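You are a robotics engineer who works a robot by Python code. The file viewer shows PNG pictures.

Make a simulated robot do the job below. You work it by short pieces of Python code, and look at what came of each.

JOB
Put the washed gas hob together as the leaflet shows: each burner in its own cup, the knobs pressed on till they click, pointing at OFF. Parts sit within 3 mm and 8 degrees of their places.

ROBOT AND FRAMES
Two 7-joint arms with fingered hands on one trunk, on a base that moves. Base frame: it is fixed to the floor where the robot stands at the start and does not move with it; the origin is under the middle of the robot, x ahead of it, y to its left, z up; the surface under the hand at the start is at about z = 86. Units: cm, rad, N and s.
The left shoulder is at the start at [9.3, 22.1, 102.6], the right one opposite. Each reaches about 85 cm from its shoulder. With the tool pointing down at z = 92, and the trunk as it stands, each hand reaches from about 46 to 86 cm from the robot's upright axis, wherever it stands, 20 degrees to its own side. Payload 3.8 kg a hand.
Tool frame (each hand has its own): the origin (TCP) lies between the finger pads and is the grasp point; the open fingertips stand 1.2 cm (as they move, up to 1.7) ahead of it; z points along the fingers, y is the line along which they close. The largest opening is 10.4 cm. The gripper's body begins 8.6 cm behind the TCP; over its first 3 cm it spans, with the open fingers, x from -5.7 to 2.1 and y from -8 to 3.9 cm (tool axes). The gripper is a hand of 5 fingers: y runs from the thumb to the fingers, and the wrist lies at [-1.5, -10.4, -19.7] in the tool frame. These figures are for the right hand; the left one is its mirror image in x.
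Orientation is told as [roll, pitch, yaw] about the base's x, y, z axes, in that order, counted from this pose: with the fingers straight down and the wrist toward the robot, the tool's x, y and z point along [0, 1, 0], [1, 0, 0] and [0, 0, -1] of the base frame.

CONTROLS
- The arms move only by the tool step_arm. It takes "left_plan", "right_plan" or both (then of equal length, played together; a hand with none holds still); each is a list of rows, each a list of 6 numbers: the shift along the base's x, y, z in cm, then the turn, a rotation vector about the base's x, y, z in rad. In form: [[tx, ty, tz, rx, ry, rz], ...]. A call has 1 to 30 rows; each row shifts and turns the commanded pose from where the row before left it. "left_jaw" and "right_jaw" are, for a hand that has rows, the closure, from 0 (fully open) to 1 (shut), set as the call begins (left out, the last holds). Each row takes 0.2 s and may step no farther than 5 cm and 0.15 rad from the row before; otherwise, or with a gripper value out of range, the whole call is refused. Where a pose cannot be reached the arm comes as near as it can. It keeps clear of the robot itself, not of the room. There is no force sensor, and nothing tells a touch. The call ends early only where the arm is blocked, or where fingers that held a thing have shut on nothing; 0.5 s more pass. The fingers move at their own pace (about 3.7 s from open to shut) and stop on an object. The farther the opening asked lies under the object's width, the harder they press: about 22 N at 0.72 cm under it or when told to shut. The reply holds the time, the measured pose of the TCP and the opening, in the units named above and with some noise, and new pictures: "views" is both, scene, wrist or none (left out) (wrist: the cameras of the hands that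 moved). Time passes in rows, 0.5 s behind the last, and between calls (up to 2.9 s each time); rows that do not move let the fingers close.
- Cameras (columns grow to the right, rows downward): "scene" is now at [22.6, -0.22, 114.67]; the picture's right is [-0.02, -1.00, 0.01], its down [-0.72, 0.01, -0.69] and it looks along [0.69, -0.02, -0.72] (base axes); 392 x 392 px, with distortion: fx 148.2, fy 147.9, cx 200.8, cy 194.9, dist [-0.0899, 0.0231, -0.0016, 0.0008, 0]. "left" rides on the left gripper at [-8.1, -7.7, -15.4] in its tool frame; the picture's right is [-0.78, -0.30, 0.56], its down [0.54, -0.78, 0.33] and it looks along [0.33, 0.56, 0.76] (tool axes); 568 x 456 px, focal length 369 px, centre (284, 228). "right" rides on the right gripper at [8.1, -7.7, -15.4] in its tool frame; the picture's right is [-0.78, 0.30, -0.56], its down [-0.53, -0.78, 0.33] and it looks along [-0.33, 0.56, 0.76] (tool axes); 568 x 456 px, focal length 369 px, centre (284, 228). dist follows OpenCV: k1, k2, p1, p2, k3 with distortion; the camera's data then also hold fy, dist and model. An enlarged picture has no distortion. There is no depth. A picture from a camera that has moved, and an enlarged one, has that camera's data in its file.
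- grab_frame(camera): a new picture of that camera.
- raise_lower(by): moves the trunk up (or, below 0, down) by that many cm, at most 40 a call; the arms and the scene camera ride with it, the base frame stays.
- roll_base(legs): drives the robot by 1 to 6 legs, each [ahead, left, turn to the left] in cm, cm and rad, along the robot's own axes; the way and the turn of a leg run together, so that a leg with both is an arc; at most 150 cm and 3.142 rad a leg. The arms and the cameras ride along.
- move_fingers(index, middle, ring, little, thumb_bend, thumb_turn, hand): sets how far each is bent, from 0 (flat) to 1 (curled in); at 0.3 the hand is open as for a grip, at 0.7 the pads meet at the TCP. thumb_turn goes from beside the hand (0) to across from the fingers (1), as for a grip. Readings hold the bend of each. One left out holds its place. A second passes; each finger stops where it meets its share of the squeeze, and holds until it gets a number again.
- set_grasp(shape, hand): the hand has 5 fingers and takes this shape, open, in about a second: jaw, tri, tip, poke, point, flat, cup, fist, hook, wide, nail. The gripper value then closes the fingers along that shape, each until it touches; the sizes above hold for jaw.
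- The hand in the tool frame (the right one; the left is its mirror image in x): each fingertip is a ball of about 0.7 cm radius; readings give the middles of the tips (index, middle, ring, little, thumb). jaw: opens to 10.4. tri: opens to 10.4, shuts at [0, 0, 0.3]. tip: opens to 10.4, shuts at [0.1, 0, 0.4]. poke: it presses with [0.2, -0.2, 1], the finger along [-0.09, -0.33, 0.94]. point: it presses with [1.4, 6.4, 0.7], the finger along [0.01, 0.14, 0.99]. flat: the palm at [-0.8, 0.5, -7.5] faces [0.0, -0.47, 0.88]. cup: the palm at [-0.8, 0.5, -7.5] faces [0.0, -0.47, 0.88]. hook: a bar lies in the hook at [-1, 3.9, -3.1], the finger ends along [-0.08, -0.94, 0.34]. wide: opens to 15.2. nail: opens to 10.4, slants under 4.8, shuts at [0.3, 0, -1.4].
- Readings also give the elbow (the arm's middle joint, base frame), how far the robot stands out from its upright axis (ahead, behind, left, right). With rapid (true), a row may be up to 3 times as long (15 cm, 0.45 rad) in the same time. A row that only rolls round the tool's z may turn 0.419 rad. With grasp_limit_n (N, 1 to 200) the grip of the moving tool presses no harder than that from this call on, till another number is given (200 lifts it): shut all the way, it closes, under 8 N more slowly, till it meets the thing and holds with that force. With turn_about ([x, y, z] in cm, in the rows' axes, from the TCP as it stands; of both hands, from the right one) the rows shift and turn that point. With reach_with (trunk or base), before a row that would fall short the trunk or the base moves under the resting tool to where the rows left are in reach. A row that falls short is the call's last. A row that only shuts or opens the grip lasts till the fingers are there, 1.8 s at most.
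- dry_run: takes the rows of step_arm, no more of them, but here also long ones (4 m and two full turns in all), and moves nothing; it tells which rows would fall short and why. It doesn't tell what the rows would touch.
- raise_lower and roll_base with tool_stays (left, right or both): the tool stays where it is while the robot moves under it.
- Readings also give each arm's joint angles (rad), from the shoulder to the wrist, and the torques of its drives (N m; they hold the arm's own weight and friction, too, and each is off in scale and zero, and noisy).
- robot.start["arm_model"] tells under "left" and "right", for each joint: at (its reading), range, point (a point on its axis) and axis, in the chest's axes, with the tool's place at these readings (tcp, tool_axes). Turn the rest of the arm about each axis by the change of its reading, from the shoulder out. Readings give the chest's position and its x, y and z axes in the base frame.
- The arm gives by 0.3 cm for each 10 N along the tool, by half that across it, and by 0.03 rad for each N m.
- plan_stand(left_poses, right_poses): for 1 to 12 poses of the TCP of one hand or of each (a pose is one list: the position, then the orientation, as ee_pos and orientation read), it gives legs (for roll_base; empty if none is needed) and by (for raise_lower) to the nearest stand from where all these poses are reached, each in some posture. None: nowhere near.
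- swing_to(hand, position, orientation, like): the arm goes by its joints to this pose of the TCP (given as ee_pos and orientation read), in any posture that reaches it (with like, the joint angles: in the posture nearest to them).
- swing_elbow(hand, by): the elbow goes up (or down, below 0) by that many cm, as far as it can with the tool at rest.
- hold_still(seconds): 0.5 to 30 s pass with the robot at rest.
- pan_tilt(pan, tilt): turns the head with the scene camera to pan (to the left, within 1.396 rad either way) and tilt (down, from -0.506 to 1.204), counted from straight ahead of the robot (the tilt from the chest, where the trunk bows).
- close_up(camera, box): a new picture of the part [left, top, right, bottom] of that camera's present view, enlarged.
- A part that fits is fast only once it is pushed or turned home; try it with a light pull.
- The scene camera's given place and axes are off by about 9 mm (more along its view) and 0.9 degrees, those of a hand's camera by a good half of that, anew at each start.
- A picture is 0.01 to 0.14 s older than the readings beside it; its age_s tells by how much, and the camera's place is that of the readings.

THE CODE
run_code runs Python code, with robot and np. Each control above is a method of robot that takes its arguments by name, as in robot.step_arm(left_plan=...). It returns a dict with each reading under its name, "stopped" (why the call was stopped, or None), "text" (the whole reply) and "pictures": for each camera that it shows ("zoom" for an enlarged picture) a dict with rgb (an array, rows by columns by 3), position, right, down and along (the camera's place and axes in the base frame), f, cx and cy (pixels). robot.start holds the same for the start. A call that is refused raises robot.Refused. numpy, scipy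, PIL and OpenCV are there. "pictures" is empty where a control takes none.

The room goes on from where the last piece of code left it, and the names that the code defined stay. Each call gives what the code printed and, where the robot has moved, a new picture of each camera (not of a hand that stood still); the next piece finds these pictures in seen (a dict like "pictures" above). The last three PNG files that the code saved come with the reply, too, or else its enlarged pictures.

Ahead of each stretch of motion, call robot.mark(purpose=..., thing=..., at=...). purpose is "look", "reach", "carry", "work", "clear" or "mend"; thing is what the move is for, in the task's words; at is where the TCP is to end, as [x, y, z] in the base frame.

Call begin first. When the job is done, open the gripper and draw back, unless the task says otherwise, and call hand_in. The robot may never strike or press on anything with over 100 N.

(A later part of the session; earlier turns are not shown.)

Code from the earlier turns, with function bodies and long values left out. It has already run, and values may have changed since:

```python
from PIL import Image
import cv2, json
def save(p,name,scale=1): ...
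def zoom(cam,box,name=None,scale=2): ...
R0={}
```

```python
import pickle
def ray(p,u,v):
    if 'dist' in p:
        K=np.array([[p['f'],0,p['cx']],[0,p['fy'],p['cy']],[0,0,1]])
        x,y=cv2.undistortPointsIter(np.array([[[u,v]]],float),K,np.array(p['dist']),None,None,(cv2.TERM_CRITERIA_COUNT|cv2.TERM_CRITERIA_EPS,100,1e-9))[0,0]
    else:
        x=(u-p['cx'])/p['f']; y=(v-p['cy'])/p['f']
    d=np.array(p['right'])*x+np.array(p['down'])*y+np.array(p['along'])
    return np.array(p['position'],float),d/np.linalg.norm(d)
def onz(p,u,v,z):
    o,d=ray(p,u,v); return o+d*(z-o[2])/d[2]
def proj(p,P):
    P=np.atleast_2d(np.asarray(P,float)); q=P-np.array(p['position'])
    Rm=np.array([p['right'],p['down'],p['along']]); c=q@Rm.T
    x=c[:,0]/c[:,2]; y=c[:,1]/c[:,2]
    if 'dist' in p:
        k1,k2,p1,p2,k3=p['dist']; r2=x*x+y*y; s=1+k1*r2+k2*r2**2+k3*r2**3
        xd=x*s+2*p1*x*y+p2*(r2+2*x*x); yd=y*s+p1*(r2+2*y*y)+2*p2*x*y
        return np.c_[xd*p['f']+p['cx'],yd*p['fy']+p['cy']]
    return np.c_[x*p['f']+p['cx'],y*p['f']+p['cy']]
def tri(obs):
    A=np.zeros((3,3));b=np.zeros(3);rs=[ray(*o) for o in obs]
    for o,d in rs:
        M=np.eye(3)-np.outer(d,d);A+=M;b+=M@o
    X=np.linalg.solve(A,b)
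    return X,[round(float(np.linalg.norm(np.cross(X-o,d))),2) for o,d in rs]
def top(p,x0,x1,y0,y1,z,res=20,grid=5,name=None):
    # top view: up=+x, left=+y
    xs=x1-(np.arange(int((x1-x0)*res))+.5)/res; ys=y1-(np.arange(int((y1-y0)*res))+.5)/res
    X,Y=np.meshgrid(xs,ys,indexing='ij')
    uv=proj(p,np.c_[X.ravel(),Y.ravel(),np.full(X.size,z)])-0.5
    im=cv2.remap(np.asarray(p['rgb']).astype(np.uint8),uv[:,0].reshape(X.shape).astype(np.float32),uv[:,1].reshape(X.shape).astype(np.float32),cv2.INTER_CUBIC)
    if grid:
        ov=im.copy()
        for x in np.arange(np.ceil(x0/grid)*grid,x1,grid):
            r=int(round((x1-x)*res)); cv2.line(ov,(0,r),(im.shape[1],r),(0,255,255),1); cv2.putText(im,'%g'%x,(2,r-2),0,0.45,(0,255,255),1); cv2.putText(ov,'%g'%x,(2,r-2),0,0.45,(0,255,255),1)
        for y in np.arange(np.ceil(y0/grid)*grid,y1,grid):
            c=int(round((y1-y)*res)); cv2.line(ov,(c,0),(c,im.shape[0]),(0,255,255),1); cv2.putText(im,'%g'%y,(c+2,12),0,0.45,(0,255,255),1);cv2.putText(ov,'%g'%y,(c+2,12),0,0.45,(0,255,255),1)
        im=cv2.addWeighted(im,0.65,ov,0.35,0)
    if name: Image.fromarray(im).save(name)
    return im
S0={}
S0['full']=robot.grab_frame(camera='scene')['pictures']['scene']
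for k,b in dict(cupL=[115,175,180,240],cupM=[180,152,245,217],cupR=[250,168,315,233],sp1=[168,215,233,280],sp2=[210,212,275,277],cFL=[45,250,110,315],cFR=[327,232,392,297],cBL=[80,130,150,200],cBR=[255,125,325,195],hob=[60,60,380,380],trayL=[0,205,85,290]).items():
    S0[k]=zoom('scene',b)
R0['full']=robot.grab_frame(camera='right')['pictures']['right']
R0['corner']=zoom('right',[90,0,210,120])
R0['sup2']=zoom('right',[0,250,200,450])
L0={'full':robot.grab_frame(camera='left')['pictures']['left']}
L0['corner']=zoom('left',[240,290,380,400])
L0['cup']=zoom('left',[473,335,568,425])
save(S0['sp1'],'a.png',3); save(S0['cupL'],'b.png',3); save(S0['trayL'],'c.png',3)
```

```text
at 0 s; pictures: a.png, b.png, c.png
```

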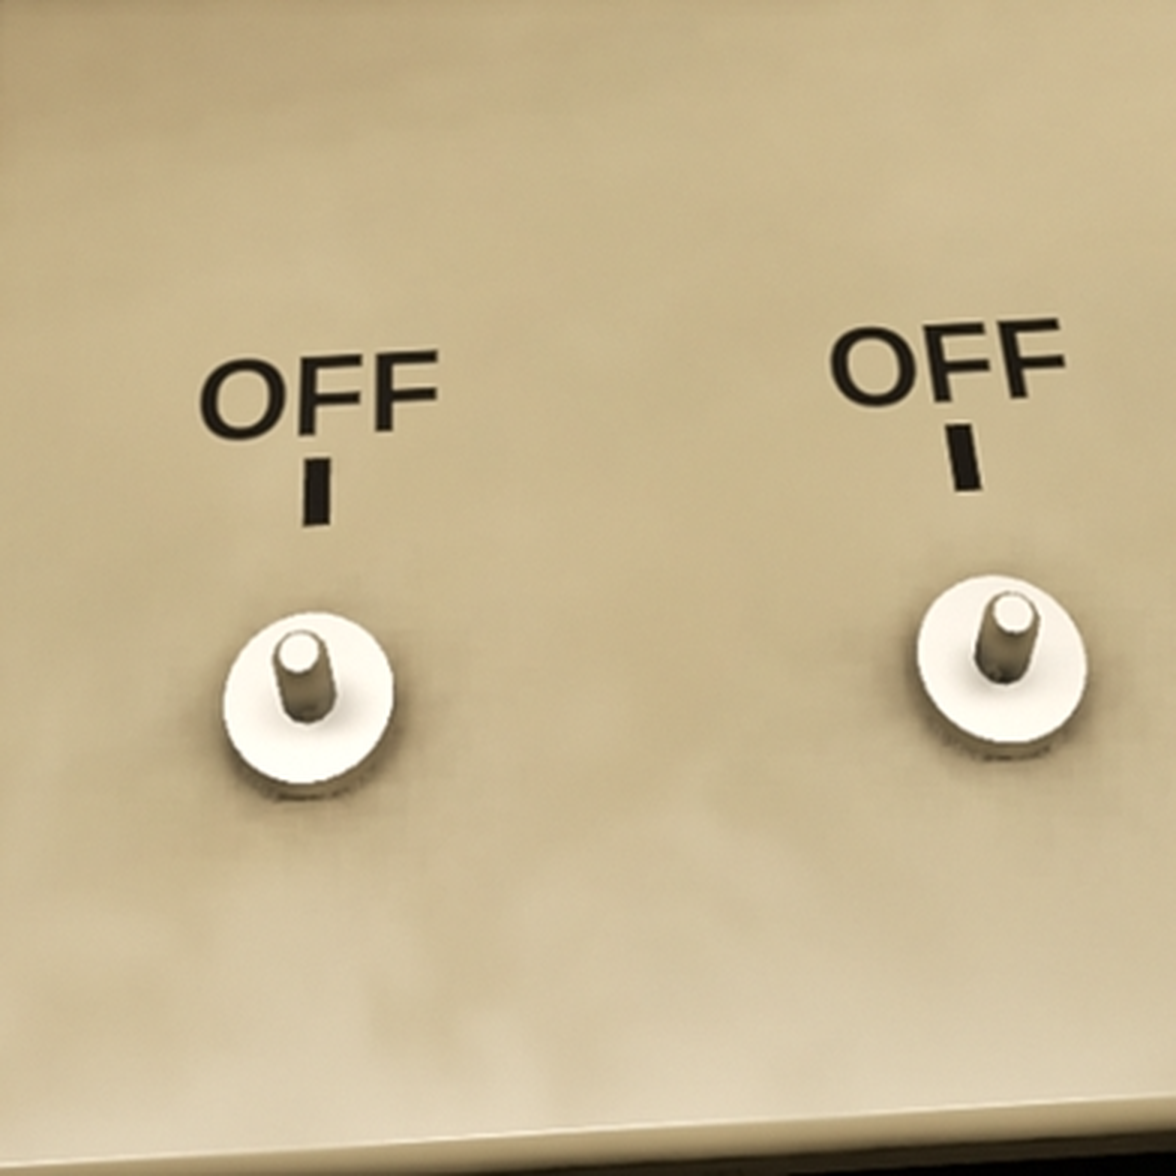

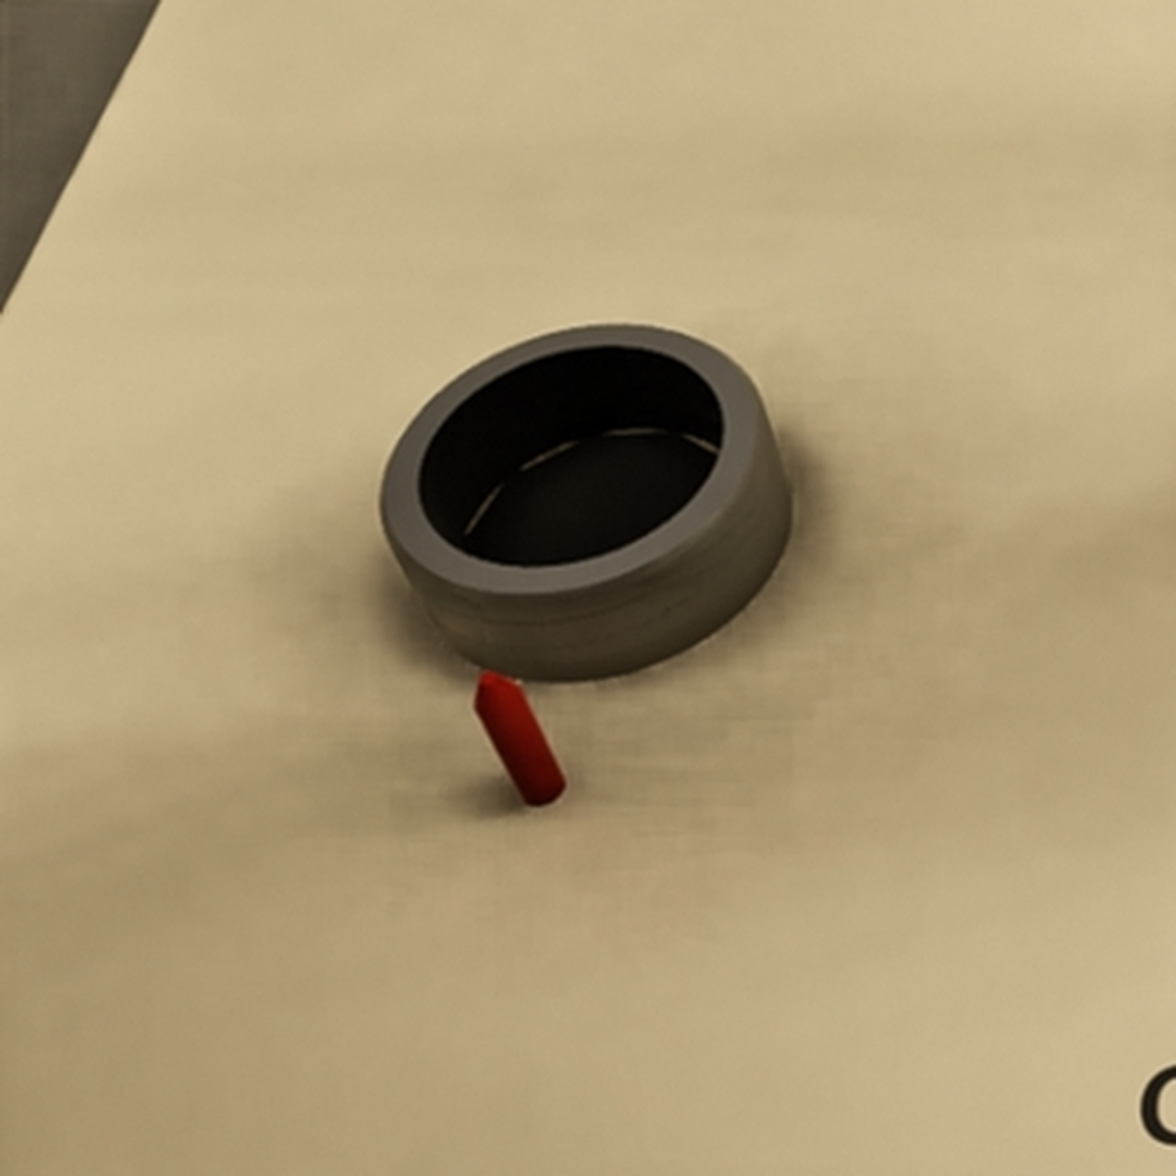

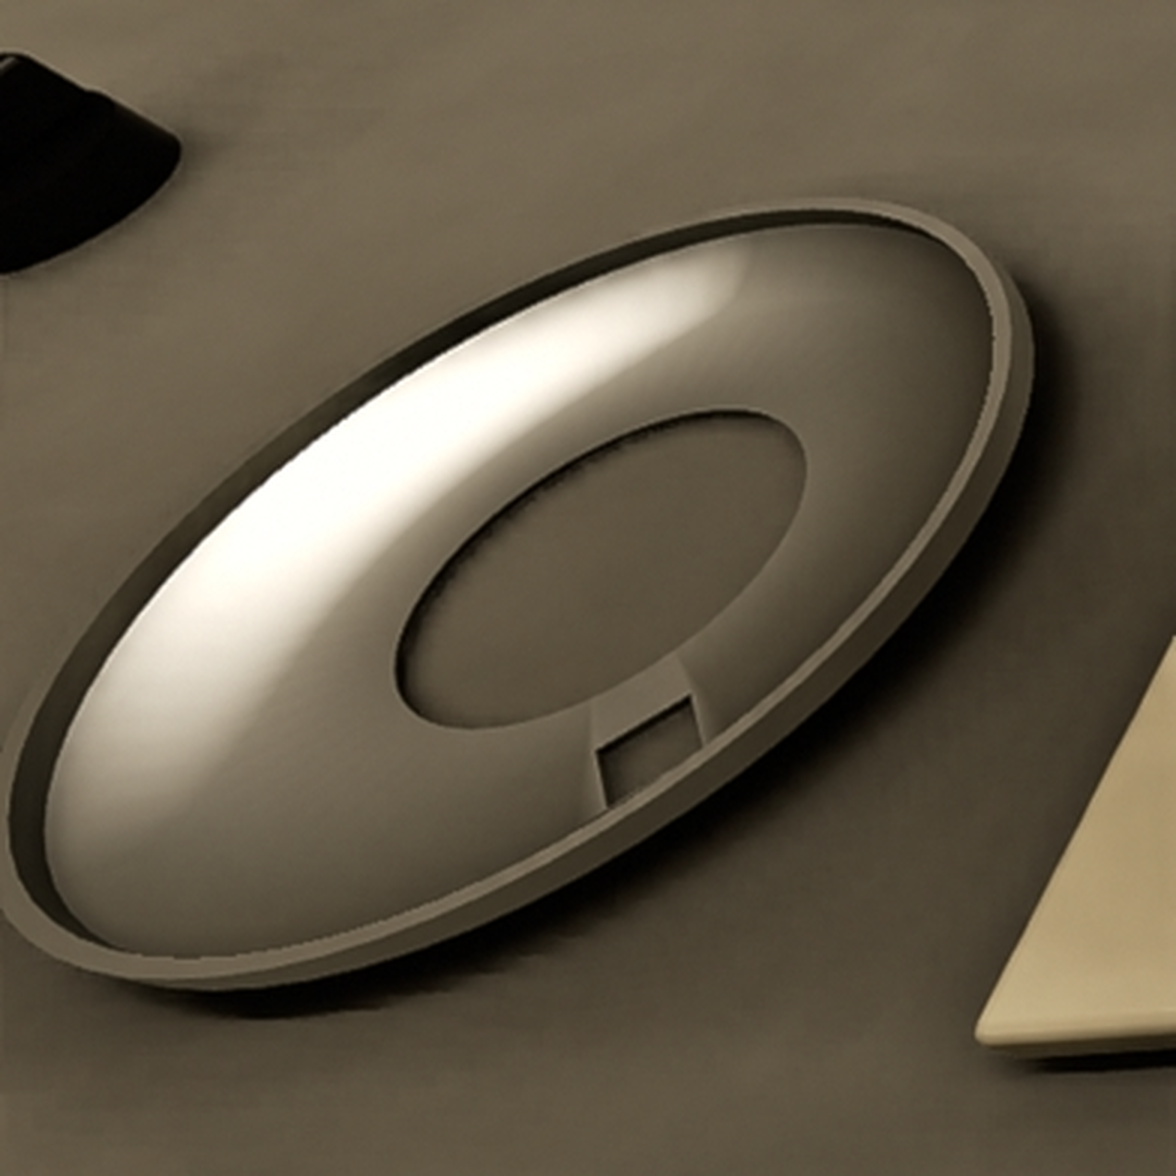

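```python
for k,b in dict(trayR1=[262,125,312,165],trayR2=[302,125,352,165],supR1=[300,150,380,210],burS=[118,135,158,170],burL=[72,160,122,200],supL=[75,125,135,170]).items():
    S0[k]=zoom('scene',b)
robot.mark(purpose='look',thing='knobs',at=[59.9,4.3,116.1])
r=robot.pan_tilt(pan=0.75,tilt=0.5)
print(r['text'])
S1={'full':r['pictures']['scene']}
save(S1['full'],'a.png',3)
top(S0['full'],20,110,-70,70,86,res=9,grid=10,name='b.png')
```

```text
time: 1.5
left_ee_pos: [59.91, 4.28, 116.08]
left_orientation: [0.0, -0.001, 0.003]
left_finger_gap: 10.37
left_shape: jaw
left_bend: [0.3, 0.3, 0.3, 0.3, 0.3, 0.97]
left_fingertips: [[-0.66, 5.78, 0.27], [1.12, 5.84, 0.39], [2.81, 6.08, 0.04], [4.29, 5.69, -1.96], [-0.05, -5.89, 0.25]]
left_joint angles: [2.101, 0.143, -0.782, 1.197, 0.859, -2.011, 0.721]
left_joint torques: [15.81, 1.82, 4.84, 2.64, -0.43, 0.77, -0.13]
left_elbow: [37.18, 24.52, 111.56]
right_ee_pos: [36.7, -46.09, 111.64]
right_orientation: [0.0, 0.0, 0.001]
right_finger_gap: 10.37
right_shape: jaw
right_bend: [0.3, 0.3, 0.3, 0.3, 0.3, 0.97]
right_fingertips: [[0.56, 5.78, 0.26], [-1.12, 5.88, 0.42], [-2.85, 5.92, -0.02], [-4.33, 5.66, -1.94], [-0.01, -5.93, 0.2]]
right_joint angles: [0.466, 1.478, 0.911, 1.85, 1.611, -2.011, 0.227]
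right_joint torques: [3.82, 12.19, 4.36, -0.9, -0.18, 0.88, 0.01]
right_elbow: [10.8, -51.19, 102.64]
trunk travel left (down, up): [-12.0, 33.7]
robot x, y, heading: [-0.09, 0.1, 0.002]
stands out: [67.4, 31.6, 32.0, 57.3]
chest position: [5.5, -0.07, 103.66]
chest axes: [[0.9567, 0.0, -0.2912], [0.0, 1.0, 0.0001], [0.2912, -0.0001, 0.9567]]
head pan, tilt: [0.75, 0.497]
at 2 s; pictures: scene, a.png, b.png
```

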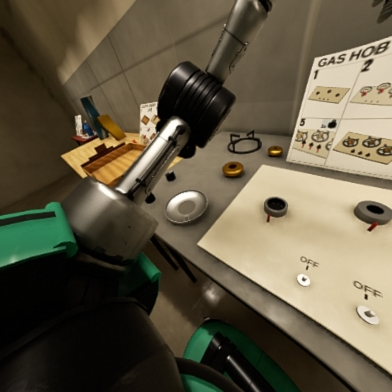

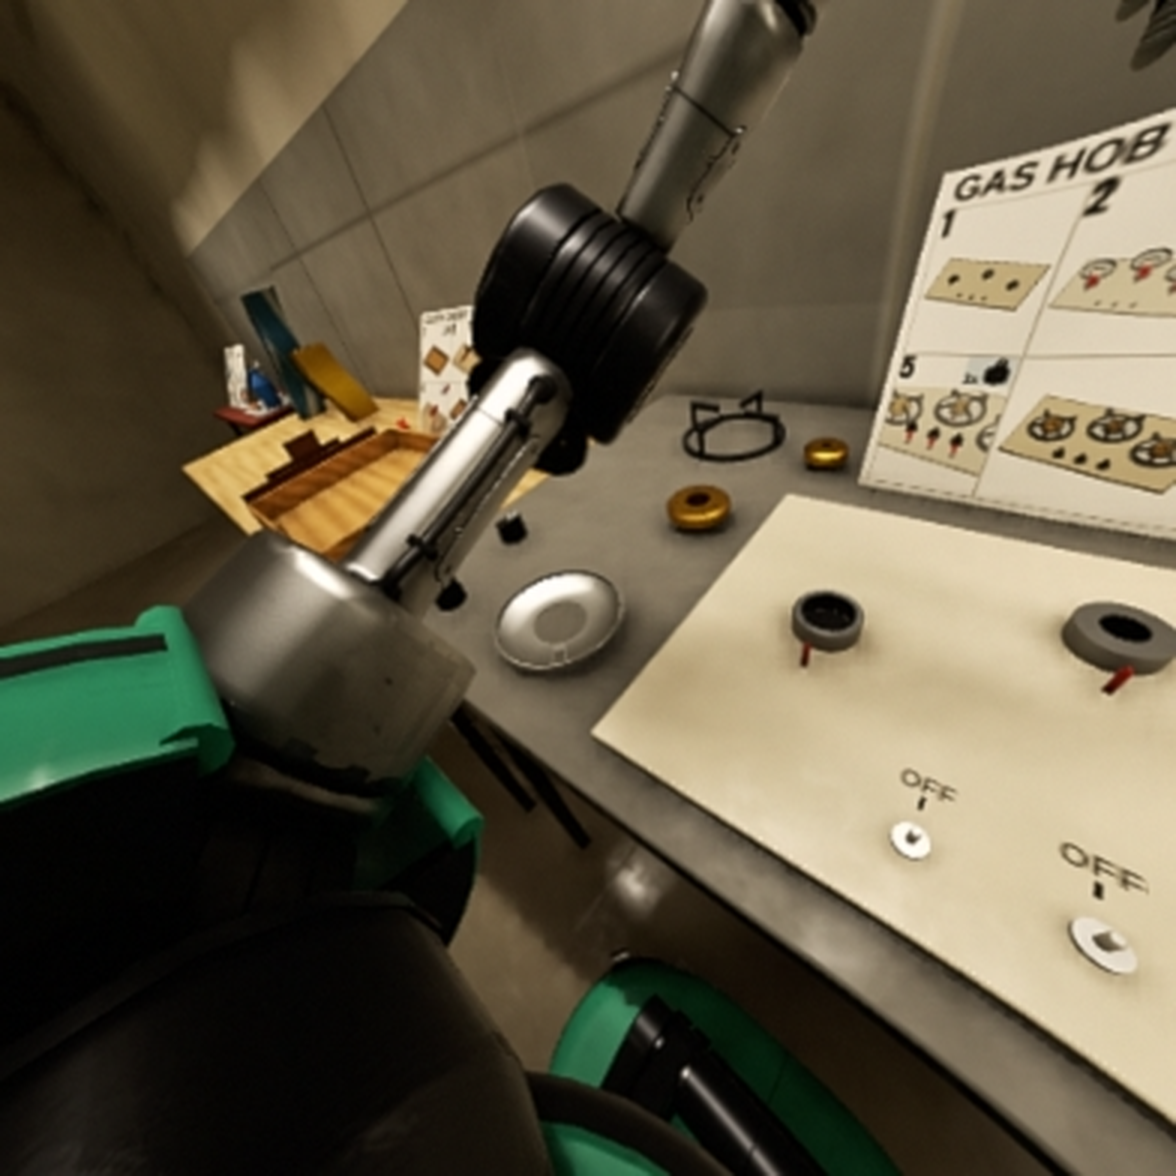

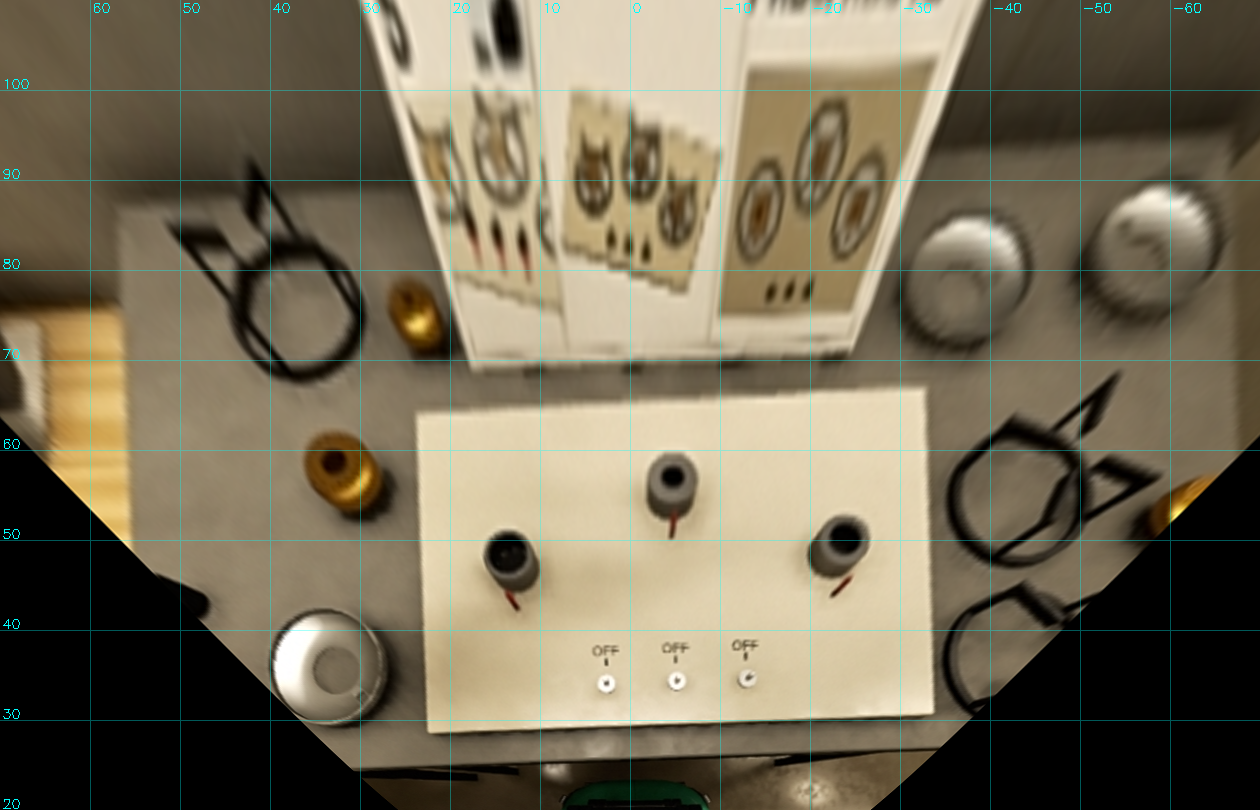

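```python
S1['knobs']=zoom('scene',[135,160,215,230],'a.png',3)
for k,b in dict(cupL=[245,175,310,240],sp1=[275,245,340,310],cFL=[170,215,235,280],cBL=[215,125,295,190],sp2=[327,270,392,335],cupM=[327,180,392,245]).items():
    S1[k]=zoom('scene',b)
def montage(ps,name,size=568,cols=2):
    ims=[]
    for p in ps:
        a=np.asarray(p['rgb'] if isinstance(p,dict) else p).astype(np.uint8); ims.append(a)
    h=max(i.shape[0] for i in ims); w=max(i.shape[1] for i in ims)
    rows=(len(ims)+cols-1)//cols
    M=np.zeros((rows*h,cols*w,3),np.uint8)
    for i,a in enumerate(ims): M[i//cols*h:i//cols*h+a.shape[0],i%cols*w:i%cols*w+a.shape[1]]=a
    Image.fromarray(M).save(name)
top(R0['full'],20,110,-80,-10,86,res=12,grid=10,name='b.png')
top(L0['full'],40,100,-20,60,86,res=12,grid=10,name='c.png')
print({k:v for k,v in S1['full'].items() if k!='rgb'})
```

```text
{'position': array([ 20.03,   6.96, 115.56]), 'right': array([ 0.6523, -0.7315, -0.1986]), 'down': array([-0.5902, -0.3257, -0.7387]), 'along': array([ 0.4756,  0.5991, -0.6441]), 'f': 148.2, 'cx': 200.8, 'cy': 194.9, 'fy': 147.9, 'dist': array([-0.0899,  0.0231, -0.0016,  0.0008,  0.    ]), 'model': 'radial', 'age_s': 0.04}
at 2 s; pictures: a.png, b.png, c.png
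```

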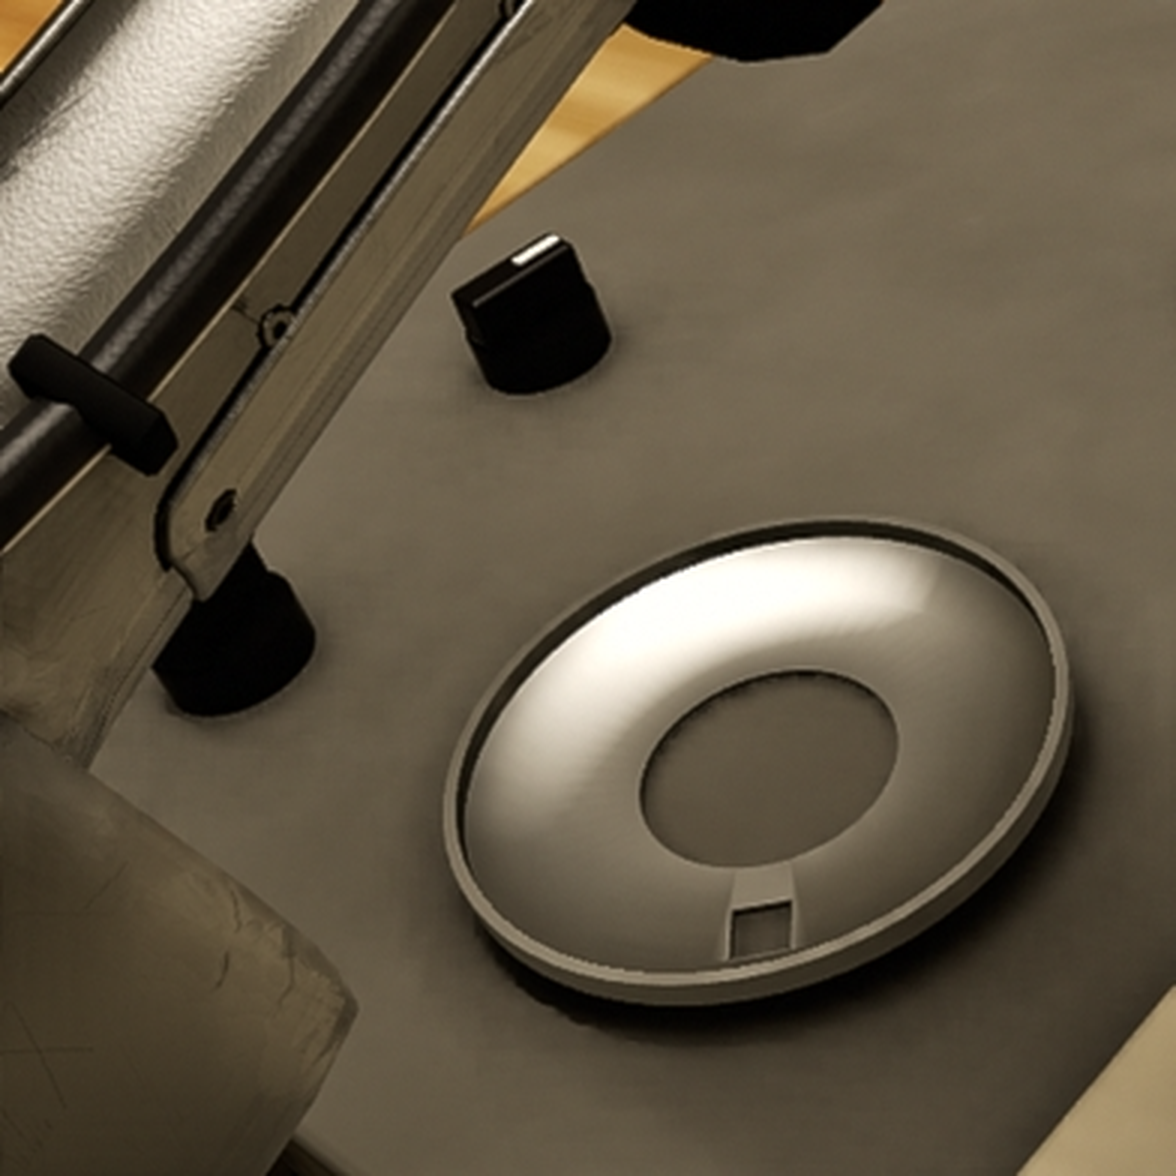

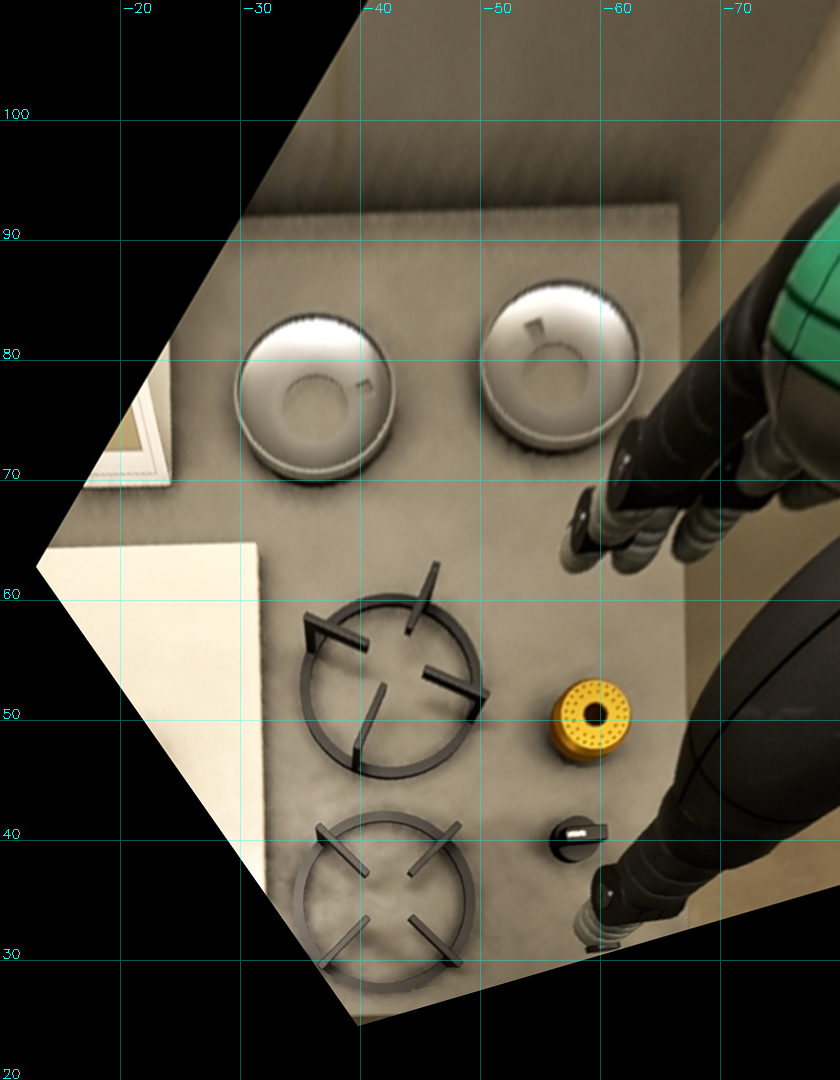

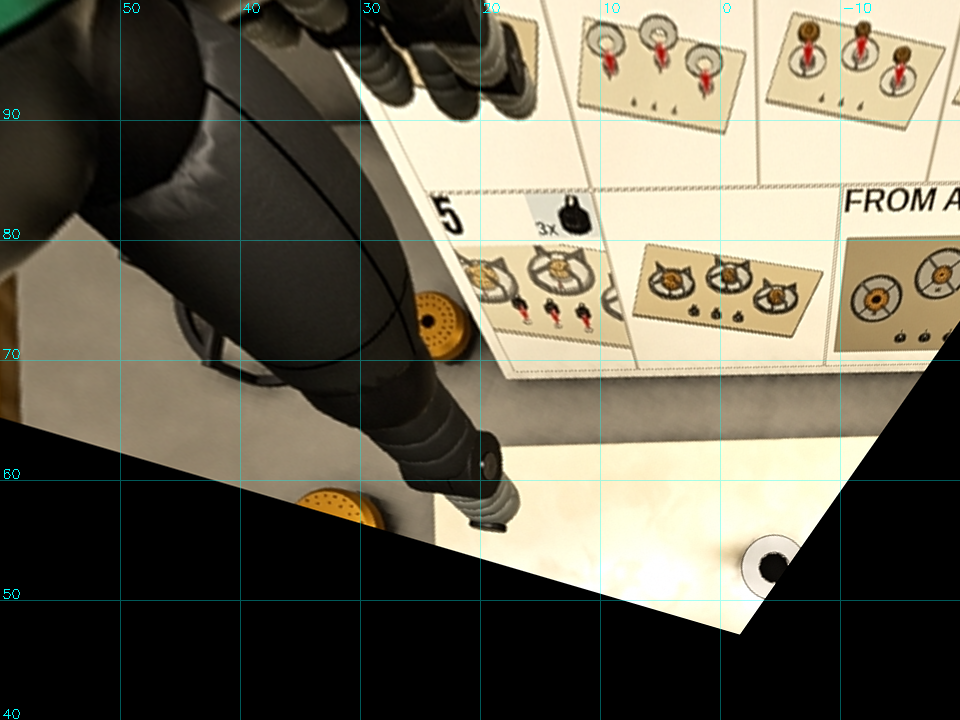

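```python
from scipy.spatial.transform import Rotation as Rot
from scipy.optimize import least_squares
AM=robot.start['arm_model']
R_0=np.array([[0,1,0],[1,0,0],[0,0,-1]],float).T
def Rof(o): return Rot.from_euler('xyz',o).as_matrix()@R_0
def oof(R): return Rot.from_matrix(R@R_0.T).as_euler('xyz')
def rodr(a,t):
    K=np.array([[0,-a[2],a[1]],[a[2],0,-a[0]],[-a[1],a[0],0]]); return np.eye(3)+np.sin(t)*K+(1-np.cos(t))*K@K
AMn={h:dict(at=np.array(AM[h]['at']),pt=np.array(AM[h]['point']),ax=np.array(AM[h]['axis'])/np.linalg.norm(AM[h]['axis'],axis=1)[:,None],tcp=np.array(AM[h]['tcp']),T=np.array(AM[h]['tool_axes']).T,rg=np.array(AM[h]['range'])) for h in AM}
def fk(h,q,jac=False):
    m=AMn[h]; R=np.eye(3); t=np.zeros(3); P=[];A=[]
    for i in range(7):
        P.append(R@m['pt'][i]+t); A.append(R@m['ax'][i])
        Ri=rodr(m['ax'][i],q[i]-m['at'][i]); ti=m['pt'][i]-Ri@m['pt'][i]
        t=R@ti+t; R=R@Ri
    p=R@m['tcp']+t; T=R@m['T']
    if jac:
        P=np.array(P);A=np.array(A); return p,T,np.r_[np.cross(A,p-P).T,A.T],P
    return p,T
def ik(h,p,R,chest,q0,it=60):
    cp,cR=chest; pc=cR.T@(np.array(p)-cp); Rc=cR.T@R; m=AMn[h]; lo=m['rg'][:,0]+.03; hi=m['rg'][:,1]-.03
    q=np.clip(np.array(q0,float),lo,hi); W=np.array([1,1,1,20,20,20.])
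    for k in range(it):
        a,T,J,P=fk(h,q,True); e=np.r_[pc-a,Rot.from_matrix(Rc@T.T).as_rotvec()]*W
        if np.linalg.norm(e)<0.03: break
        J=J*W[:,None]; act=np.ones(7,bool)
        for _ in range(4):
            Jm=J*act; dq=Jm.T@np.linalg.solve(Jm@Jm.T+2*np.eye(6),e)
            bad=((q<=lo+1e-6)&(dq<0))|((q>=hi-1e-6)&(dq>0))
            if not bad.any(): break
            act&=~bad
        dq*=min(1,0.4/(np.abs(dq).max()+1e-9)); q=np.clip(q+dq,lo,hi)
    return q,np.linalg.norm(e),cR@P[3]+cp
def chest_of(r): return np.array(r['chest position']),np.array(r['chest axes']).T
C0=chest_of(robot.start)
rng=np.random.default_rng(0)
def yawmap(h,p,chest,yaws=range(-180,180,15),n=4):
    s=''
    for y in yaws:
        ok=False
        for k in range(n):
            q0=AMn[h]['at'] if k==0 else rng.uniform(*AMn[h]['rg'].T)
            q,e,el=ik(h,p,Rof([0,0,np.radians(y)]),chest,q0,40)
            if e<0.1 and (el[2]>95 or el[0]<15): ok=True;break
        s+=('#' if ok else '.') if y!=0 else ('O' if ok else 'o')
    return s
import time
t=time.time()
for dz in (0,15,30):
    ch=(C0[0]+[0,0,dz],C0[1]); print('dz',dz)
    for nm,h,p in [('trR1','right',[76,-36,87]),('trR2','right',[79,-56,87]),('cupR','right',[48,-22,89]),('cupM','right',[53,-4,89]),('sp3','right',[34,-13,90]),('trL','left',[35,32,87]),('cupL','left',[46,13,89]),('sp1','left',[34,3,90])]:
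        print(nm.ljust(6),yawmap(h,p,ch,n=3))
print(time.time()-t)
```

```text
dz 0
trR1   ........####O##.........
trR2   ............o...........
cupR   ####.#######O###########
cupM   ##...#.##..#O#######.##.
sp3    ###..#..#...o.....##.###
trL    ##########..o......#...#
cupL   ###..#.#..##O########..#
sp1    #.####.#....o######...##
dz 15
trR1   ........###.o#..........
trR2   ............o...........
cupR   #.###.######O###########
cupM   #..#.###....o###########
sp3    #.###.###...o.....######
trL    ###########.o.....####..
cupL   ############O######...#.
sp1    ########....o###.#.....#
dz 30
trR1   ............o...........
trR2   ............o...........
cupR   ###.########O###########
cupM   #.....##.###O###########
sp3    ####.#..####O###########
trL    ############O########...
cupL   ############O######..###
sp1    ############O####..#..##
9.353248596191406
at 2 s; pictures: none, as the robot has not moved
```

```python
def ps(**k):
    try:
        r=robot.plan_stand(**k); print({a:b for a,b in r.items() if a not in('pictures','text')}, r['text'][:300])
    except Exception as e: print('ERR',e)
ps(right_poses=[[79,-56,86.5,0,0,-1.0],[47.5,-22,89,0,0,1.74]])
ps(right_poses=[[79,-56,86.5,0,0,-0.7]])
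ps(right_poses=[[76,-36,86.5,0,0,0.6],[53,-4,89,0,0,-1.35]])
ps(right_poses=[[76,-36,86.5,0,0,0.6],[47.5,-22,89,0,0,-1.35]])
ps(right_poses=[[79,-56,86.5,0,0,-0.8],[53,-4,89,0,0,1.94]])
ps(left_poses=[[35,32,86.5,0,0,0.0],[46,13,89,0,0,-0.75]])
ps(left_poses=[[35,32,86.5,0,0,-0.7],[46,13,89,0,0,-1.45]])
ps(left_poses=[[34,3,90,0,0,-1.57],[34,-5,90,0,0,-1.57],[42,48,88,0,0,-1.57]],right_poses=[[34,-13,90,0,0,1.57]])
r=robot.dry_run(left_plan=[[-25,28,-15,0,0,-0.7],[0,0,-14,0,0,0]]); print(r.keys(),r['text'])
for h in AMn:
    P=AMn[h]['pt']; print(np.linalg.norm(P[3]-P[1]),np.linalg.norm(P[5]-P[3]))
    for e in (0.04,0.2,0.4,0.6,1,2,2.5):
        q=AMn[h]['at'].copy(); q[3]=e; P=fk(h,q,True)[3]; print(e,round(np.linalg.norm(P[5]-P[1]),1),end='; ')
```

```text
{'stopped': None, 'legs': [[15.0, -22.5, 0.0]], 'by': 10.0} legs: [[15.0, -22.5, 0.0]]
by: 10.0
{'stopped': None, 'legs': [[15.0, -22.5, 0.0]], 'by': 10.0} legs: [[15.0, -22.5, 0.0]]
by: 10.0
{'stopped': None, 'legs': [[15.0, -7.5, 0.0]], 'by': 10.0} legs: [[15.0, -7.5, 0.0]]
by: 10.0
{'stopped': None, 'legs': [[15.0, -15.0, 0.0]], 'by': 10.0} legs: [[15.0, -15.0, 0.0]]
by: 10.0
{'stopped': None, 'legs': [[15.0, -22.5, 0.0]], 'by': 10.0} legs: [[15.0, -22.5, 0.0]]
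by: 10.0
{'stopped': None, 'legs': [[-7.5, 0.0, 0.0]], 'by': 0.0} legs: [[-7.5, 0.0, 0.0]]
by: 0.0
{'stopped': None, 'legs': [], 'by': 0.0} legs: []
by: 0.0
{'stopped': None, 'legs': [], 'by': 0.0} legs: []
by: 0.0
dict_keys(['stopped', 'text', 'every row is in reach', 'left fingertips at the last pose, as now bent (base frame)', 'pictures']) every row is in reach
left fingertips at the last pose, as now bent (base frame): [[38.8, 28.1, 86.8], [40.0, 29.3, 86.7], [41.2, 30.6, 87.1], [41.9, 31.9, 89.0], [30.3, 36.1, 86.9]]
29.353115677896955 32.93344956119841
0.04 62.1; 0.2 62.3; 0.4 61.9; 0.6 61.0; 1 57.3; 2 38.6; 2.5 25.4; 29.348408815470727 32.932417159996014
0.04 62.1; 0.2 62.3; 0.4 61.9; 0.6 61.0; 1 57.3; 2 38.6; 2.5 25.4;
at 2 s; pictures: scene
```

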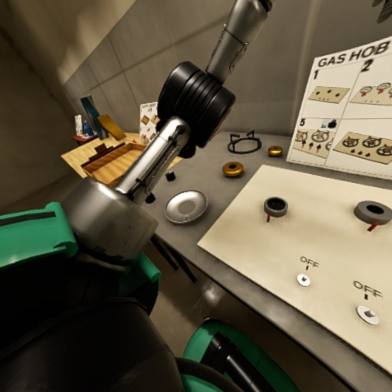

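```python
for u,v in [(400,895),(440,940),(480,1010),(525,1075),(545,1170),(600,1085),(700,1160)]:
    print((u,v),[np.round(onz(S1['full'],u/3,v/3,z),1).tolist() for z in (100,90,84,70)])
for u,v in [(200,385),(200,345),(200,322)]:
    print((u,v),[np.round(onz(S0['full'],u,v,z),1).tolist() for z in (84,70,50,20)])
p=zoom('scene',[60,230,300,392])
a=np.asarray(p['rgb']).astype(float)/255; Image.fromarray((a**0.45*255).astype(np.uint8)).resize((1000,1000)).save('a.png')
```

```text
(400, 895) [[16.1, 17.0, 100.0], [13.5, 23.5, 90.0], [12.0, 27.4, 84.0], [8.4, 36.5, 70.0]]
(440, 940) [[16.3, 14.8, 100.0], [13.9, 19.9, 90.0], [12.5, 22.9, 84.0], [9.2, 30.0, 70.0]]
(480, 1010) [[16.2, 12.5, 100.0], [13.7, 16.0, 90.0], [12.2, 18.1, 84.0], [8.8, 23.1, 70.0]]
(525, 1075) [[16.2, 10.5, 100.0], [13.8, 12.8, 90.0], [12.3, 14.2, 84.0], [8.9, 17.4, 70.0]]
(545, 1170) [[15.6, 9.1, 100.0], [12.8, 10.4, 90.0], [11.1, 11.3, 84.0], [7.2, 13.2, 70.0]]
(600, 1085) [[17.4, 9.0, 100.0], [15.8, 10.3, 90.0], [14.8, 11.0, 84.0], [12.4, 12.8, 70.0]]
(700, 1160) [[18.1, 6.6, 100.0], [16.9, 6.3, 90.0], [16.2, 6.2, 84.0], [14.5, 5.9, 70.0]]
(200, 385) [[16.7, -0.1, 84.0], [14.0, -0.1, 70.0], [10.1, -0.1, 50.0], [4.4, 0.0, 20.0]]
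(200, 345) [[20.5, -0.2, 84.0], [19.6, -0.2, 70.0], [18.2, -0.2, 50.0], [16.1, -0.2, 20.0]]
(200, 322) [[23.3, -0.3, 84.0], [23.7, -0.3, 70.0], [24.2, -0.3, 50.0], [24.9, -0.4, 20.0]]
at 2 s; pictures: a.png
```

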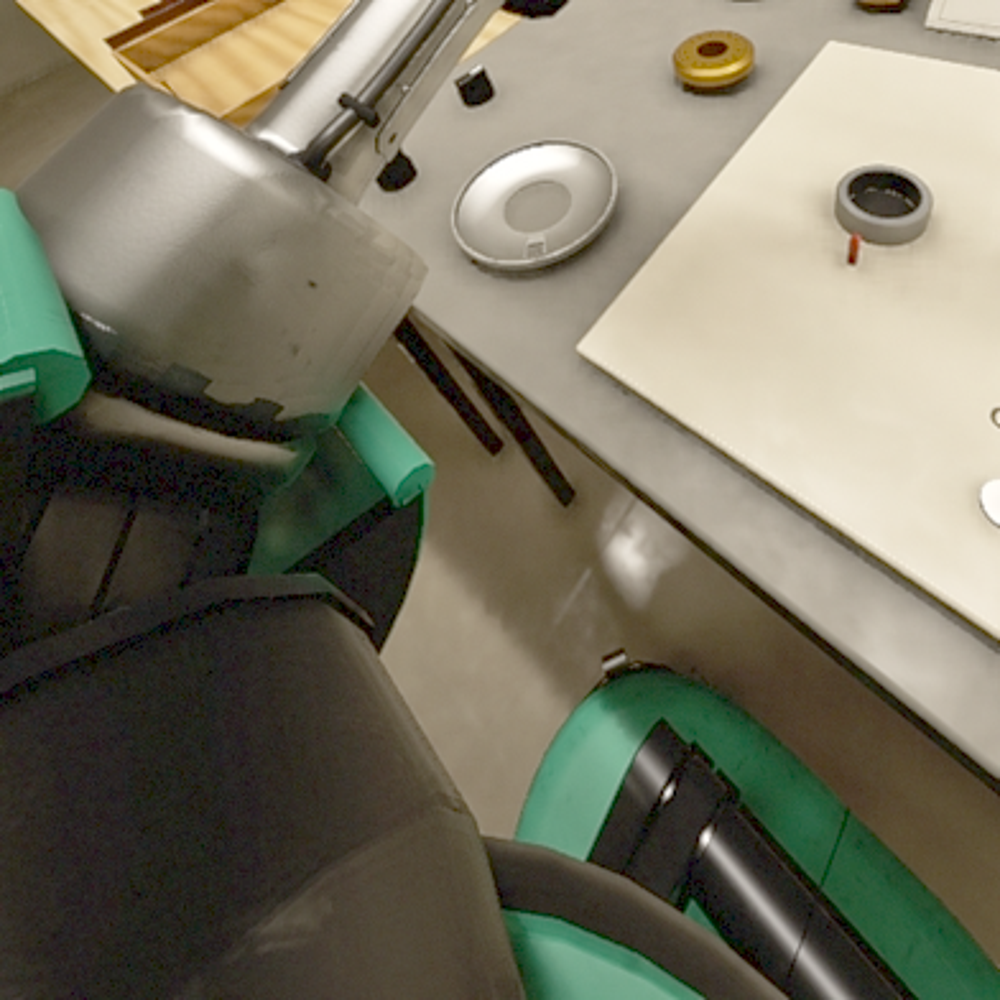

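```python
print('feet',onz(S1['full'],585/3,845/3,0),onz(S1['full'],528/3,808/3,0))
print('S0 legs',onz(S0['full'],297,302,0),onz(S0['full'],120,313,0),onz(S0['full'],88,318,0))
for h in AMn:
    p,T,J,P=fk(h,np.zeros(7),True); print(h,np.round(J[3:].T,3).tolist(),np.round(P,2).tolist(),np.round(p,2),np.round(T,3))
```

```text
feet [29.72295373 52.92984175  0.        ] [26.76808645 71.77206673  0.        ]
S0 legs [ 33.21193588 -64.7381328    0.        ] [29.71323369 50.12223321  0.        ] [26.85303413 69.53468877  0.        ]
left [[0.0, -1.0, 0.0], [1.0, 0.0, 0.0], [-0.0, 0.0, 1.0], [0.0, -1.0, 0.0], [-0.0, 0.0, 1.0], [-0.0, -1.0, 0.0], [-0.0, 0.0, 1.0]] [[3.96, 15.22, 0.02], [3.96, 22.12, 0.02], [3.96, 22.12, -8.74], [6.92, 22.12, -29.18], [3.98, 22.12, -39.68], [3.98, 22.12, -61.99], [3.98, 22.12, -67.48]] [  0.46  20.61 -84.03] [[ 0.     0.799 -0.602]
 [ 1.    -0.    -0.   ]
 [-0.    -0.602 -0.799]]
right [[0.0, -1.0, 0.0], [-1.0, 0.0, -0.0], [0.0, -0.0, -1.0], [0.0, -1.0, 0.0], [0.0, -0.0, -1.0], [-0.0, -1.0, 0.0], [0.0, -0.0, -1.0]] [[3.96, -15.2, 0.02], [3.96, -22.1, 0.02], [3.97, -22.1, -8.74], [6.93, -22.1, -29.18], [3.98, -22.1, -39.67], [3.98, -22.11, -61.98], [3.98, -22.1, -67.47]] [  0.46 -20.62 -84.02] [[-0.     0.799 -0.601]
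 [ 1.    -0.    -0.   ]
 [-0.    -0.601 -0.799]]
at 2 s; pictures: none, as the robot has not moved
```

```python
def Rx(t): return rodr(np.array([1.,0,0]),t)
def Ry(t): return rodr(np.array([0,1.,0]),t)
def Rz(t): return rodr(np.array([0,0,1.]),t)
Z={h:fk(h,np.zeros(7),True) for h in AMn}
def aik(h,p,R,chest,n=72):
    s=1 if h=='left' else -1; cp,cR=chest; p0,T0,_,P0=Z[h]
    pc=cR.T@(np.array(p,float)-cp); Re=cR.T@R@T0.T
    W=pc+Re@(P0[5]-p0); Sh=P0[1]; d=W-Sh; D=np.linalg.norm(d)
    a=P0[3]-Sh; b=P0[5]-P0[3]; la,lb=np.linalg.norm(a),np.linalg.norm(b)
    c=(D*D-la*la-lb*lb)/(2*la*lb)
    if abs(c)>1: return None
    q4=np.arccos(c)+np.arccos(a@b/la/lb); R4=Ry(-q4); w0=a+R4@b; u=d/D; w0/=np.linalg.norm(w0)
    ax=np.cross(w0,u); Ra=rodr(ax/np.linalg.norm(ax),np.arccos(np.clip(w0@u,-1,1)))
    Ru=Rot.from_rotvec(np.outer(np.linspace(0,2*np.pi,n,endpoint=False),u)).as_matrix()@Ra
    e=Rot.from_matrix(Ru).as_euler('YXZ'); Rw=np.transpose(Ru@R4,(0,2,1))@Re; w=Rot.from_matrix(Rw).as_euler('ZYZ')
    el=(Ru@a+Sh)@cR.T+cp; out=[];E=[]
    for e_ in (e,np.c_[e[:,0]+np.pi,np.pi-e[:,1],e[:,2]+np.pi]):
        for w_ in (w,np.c_[w[:,0]+np.pi,-w[:,1],w[:,2]+np.pi]):
            out.append(np.c_[-e_[:,0],s*e_[:,1],s*e_[:,2],np.full(n,q4),s*w_[:,0],-w_[:,1],s*w_[:,2]]);E.append(el)
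    Q=np.vstack(out);E=np.vstack(E); rg=AMn[h]['rg']; mid=rg.mean(1); Q=(Q-mid+np.pi)%(2*np.pi)-np.pi+mid
    M=np.minimum(Q-rg[:,0],rg[:,1]-Q).min(1)
    return Q,M,E,D
def best(h,p,R,chest,branch=True):
    r=aik(h,p,R,chest)
    if r is None or r[3]>61.7: return None
    Q,M,E,D=r; ok=(M>0)&((E[:,2]>94)|(E[:,0]<17))
    if branch: ok&=(Q[:,5]<0)&(Q[:,1]<np.pi/2+0.0)|((Q[:,5]<0)&False)
    if not ok.any(): return None
    i=np.argmax(np.where(ok,M,-9)); return Q[i],M[i],E[i],D
def ymap(h,p,chest,yaws=range(-180,180,10)):
    s=''
    for y in yaws:
        b=best(h,p,Rof([0,0,np.radians(y)]),chest)
        if y in(-90,0,90): s+='|'
        s+='.' if b is None else str(min(9,int(b[1]*10)))
    return s
LOC=[('trA','left',[35,32,86.5]),('cupL','left',[46,13,89]),('cupM','left',[53,-4,90]),('burS','left',[72,23,87]),('sup1','left',[71,36,89]),('kn1','left',[42,48,88]),('kn2','left',[31,45,88]),('sp1','left',[34,3,90]),('sp2','left',[34,-5,90]),
('trB','right',[76,-36,86.5]),('trC','right',[79,-56,86.5]),('cupR','right',[48,-22,89]),('cupM','right',[53,-4,89]),('burM','right',[49,-58,87]),('sup3','right',[35,-42,89]),('kn3','right',[40,-57,88]),('sp3','right',[34,-13,90])]
def maps(offs):
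    print(' '*8+''.join(str(o).ljust(42) for o in offs))
    for nm,h,p in LOC: print((h[0]+' '+nm).ljust(8)+'   '.join(ymap(h,p,(C0[0]+o,C0[1])) for o in offs))
maps([[0,0,0],[0,0,12],[0,0,24]])
maps([[7,-22,0],[7,-22,12],[7,0,12]])
```

```text
[0, 0, 0]                                 [0, 0, 12]                                [0, 0, 24]                                
l trA   001111233|322110...|.........|..0..0000   233344444|3322100..|.........|00..01212   445566665|554332211|100000111|210001234
l cupL  223344565|543321111|111123332|211001122   444556665|543321111|111123321|100012233   455667887|655443322|223344321|0..012344
l cupM  011234567|887766666|655443321|100......   123456788|987766656|665543322|1100..001   ..2345677|889877777|765443322|110......
l burS  .........|...789999|987765543|.........   .........|...689999|999876654|.........   .........|....57899|99998764.|.........
l sup1  .........|....57899|988766544|3........   .........|....57999|999887665|4........   .........|.....4789|999998875|.........
l kn1   122211012|223445554|332222210|..00.0001   233322233|456667654|433222223|211111112   334434455|677888776|554444445|544321223
l kn2   011122211|122333221|00.......|.........   122334333|334443221|00.......|.00..0001   223445545|556655443|221111111|122210111
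l sp1   344543321|100......|.00112210|011222233   555443321|10.......|..0011100|122344445   666655433|221100000|112221100|123444455
l sp2   344555433|211100011|123333211|001222223   556655432|211000001|122321000|112223344   567776554|332222222|3332100..|122223345
r trB   .........|...677889|876......|.........   .........|...578888|875......|.........   .........|......555|.........|.........
r trC   .........|.........|.........|.........   .........|.........|.........|.........   .........|.........|.........|.........
r cupR  111000012|222322111|111223455|655433222   32210..01|233322111|111223455|676654433   43210..01|123443333|333445567|788766554
r cupM  1000.0112|233344555|444455667|876543321   22210.011|233444555|444455667|887665433   33210.001|123445556|666667789|998776544
r burM  123333221|234456777|777665432|.........   234433334|557777788|999876543|.........   ..5545556|789999999|9999875..|.........
r sup3  0........|........0|011233433|211122110   100.....0|00......0|011233444|433223221   210000122|211111111|223445666|666655433
r kn3   332221111|222344455|555443332|210001112   433222222|344444455|677765544|322122334   544334455|666556667|898888765|444322345
r sp3   323222110|0010.....|........0|011233333   444443321|0000.....|.........|011223344   554443321|1011100..|.....0011|223344555
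        [7, -22, 0]                               [7, -22, 12]                              [7, 0, 12]                                
l trA   233333221|011223344|322110000|011000112   334444332|223444554|332211101|112222223   222222222|1100.....|.........|....00111
l cupL  001111223|344332110|.......0.|...0..0.0   222333455|544322100|.......00|111...111   455554433|2110.....|....00110|001233334
l cupM  222334456|544322110|001112222|221000112   334455666|543321110|000112232|100.01223   344567887|654443333|445443321|10.012223
l burS  .........|...467899|998776554|3323.....   .........|....78999|999988765|5433.....   ........5|678999998|888765544|3322.....
l sup1  .........|.......47|899887665|55.......   .........|.......47|899999877|65.......   .........|456899999|988876554|43322....
l kn1   31.......|....23345|556666655|555555654   43.......|....45567|777877666|555555665   223343223|344555433|211100001|110000111
l kn2   443221100|011122233|445555444|445555555   654433221|012233445|566655444|445555556   122334443|223332210|0........|....00011
l sp1   111111000|.........|.........|....00001   111111000|.........|.........|.....0001   33221100.|.........|....00012|234444444
l sp2   1111000..|.........|.........|..0011111   111100...|.........|.........|..0001111   554432210|0.......0|011100.01|122233445
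r trB   .........|234455677|899999876|5........   .........|344556788|999999987|.........   ........4|456678999|9999975..|.........
r trC   .........|345567789|999975...|.........   .........|.56678999|999974...|.........   .........|....455..|.........|.........
r cupR  322221101|122333322|111111223|345665443   444432210|011223322|111111223|345667655   3332210..|01100....|....01123|344555444
r cupM  .........|.....0112|334455555|55443210.   .........|.....0112|334455555|55443210.   443321001|112344332|222222344|567776554
r burM  000..0000|000000000|011233455|433221111   2210..011|221100000|112234456|665443322   443333223|445555566|777766654|322112233
r sup3  11111000.|.........|.........|..0001111   1111100..|.........|.........|..0001111   100......|.........|.00122333|323333221
r kn3   .........|.........|...001123|322111100   11100..00|.........|...001223|344333222   433222223|322223344|566554433|221233444
r sp3   433322111|100112222|211000001|122344555   543322111|000..0112|211000000|112334555   122211110|0........|.........|....00111
at 2 s; pictures: none, as the robot has not moved
```

```python
ST={}
def upd(r,show=('left','right')):
    global ST
    if 'left_ee_pos' in r: ST=r
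    s='t=%s stopped=%s'%(r.get('time'),r.get('stopped'))
    for h in show:
        s+='\n %s pos %s ori %s gap %s q %s elbow %s'%(h,r[h+'_ee_pos'],r[h+'_orientation'],r[h+'_finger_gap'],r[h+'_joint angles'],r[h+'_elbow'])
    ex=[k for k in r if k not in robot.start]
    for k in ex: s+='\n %s: %s'%(k,r[k])
    print(s); return r
robot.mark(purpose='reach',thing='drip tray',at=[59.9,4.3,128.1])
r=upd(robot.raise_lower(by=12))
print(r['chest position'],r['chest axes'],r['trunk travel left (down, up)'],r['robot x, y, heading'],r['head pan, tilt'])
def frame(cam): return robot.grab_frame(camera=cam)['pictures'][cam]
def zat(cam,full,P,rad,name=None,scale=2):
    # enlarged picture round the 3D point P, radius rad cm
    P=np.array(P,float); t=np.linspace(0,2*np.pi,24)
    pts=np.r_[P+rad*np.c_[np.cos(t),np.sin(t),0*t],[P+[0,0,min(rad,2.5)]],[P-[0,0,min(rad,2.5)]]]
    uv=proj(full,pts); H,W=np.asarray(full['rgb']).shape[:2]
    lo=uv.min(0);hi=uv.max(0); c=(lo+hi)/2; s=max((hi-lo)[0]/W,(hi-lo)[1]/H,1/6.)
    if not(0<c[0]<W and 0<c[1]<H): return None
    s=min(s,1); hw=np.array([W,H])*s/2; c=np.clip(c,hw,np.array([W,H])-hw)
    p=zoom(cam,list(np.r_[c-hw,c+hw]),name,scale); p['cam']=cam; p['st']={k:v for k,v in ST.items() if k not in('pictures','text')}; return p
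S2={'full':frame('scene')}
GUESS=dict(cupL=([45.5,13,87],5),cupM=([53.5,-4.5,87],5),cupR=([47,-22,87],5),sp1=([35,2.7,86],3.5),sp2=([35.5,-5,86],3.5),sp3=([36,-13,86],3.5),trayA=([35.5,32,86],8),cFL=([28.7,22.5,86],3),cBL=([64,23.7,86],3))
for k,(P,rad) in GUESS.items():
    p=zat('scene',S2['full'],P,rad)
    if p: S2[k]=p
print(S2.keys())
montage(list(S2.values()),'a.png',cols=3)
```

```text
t=3.5 stopped=None
 left pos [59.97, 4.24, 127.83] ori [0.005, 0.001, 0.001] gap 10.37 q [1.845, -0.01, -0.578, 1.011, 0.534, -1.957, 0.525] elbow [33.08, 20.01, 122.67]
 right pos [36.95, -46.34, 123.55] ori [0.0, -0.002, 0.002] gap 10.37 q [0.59, 1.496, 0.48, 1.808, 1.569, -1.876, 0.211] elbow [7.21, -51.78, 116.61]
[0.82, -0.08, 116.69] [[0.992, 0.0001, -0.1259], [-0.0001, 1.0, 0.0004], [0.1259, -0.0004, 0.992]] [-24.0, 21.7] [-0.08, 0.1, 0.002] [0.75, 0.497]
dict_keys(['full', 'cupL', 'cupM', 'sp1', 'sp2', 'trayA', 'cFL', 'cBL'])
at 3 s; pictures: scene, right, left, a.png
```

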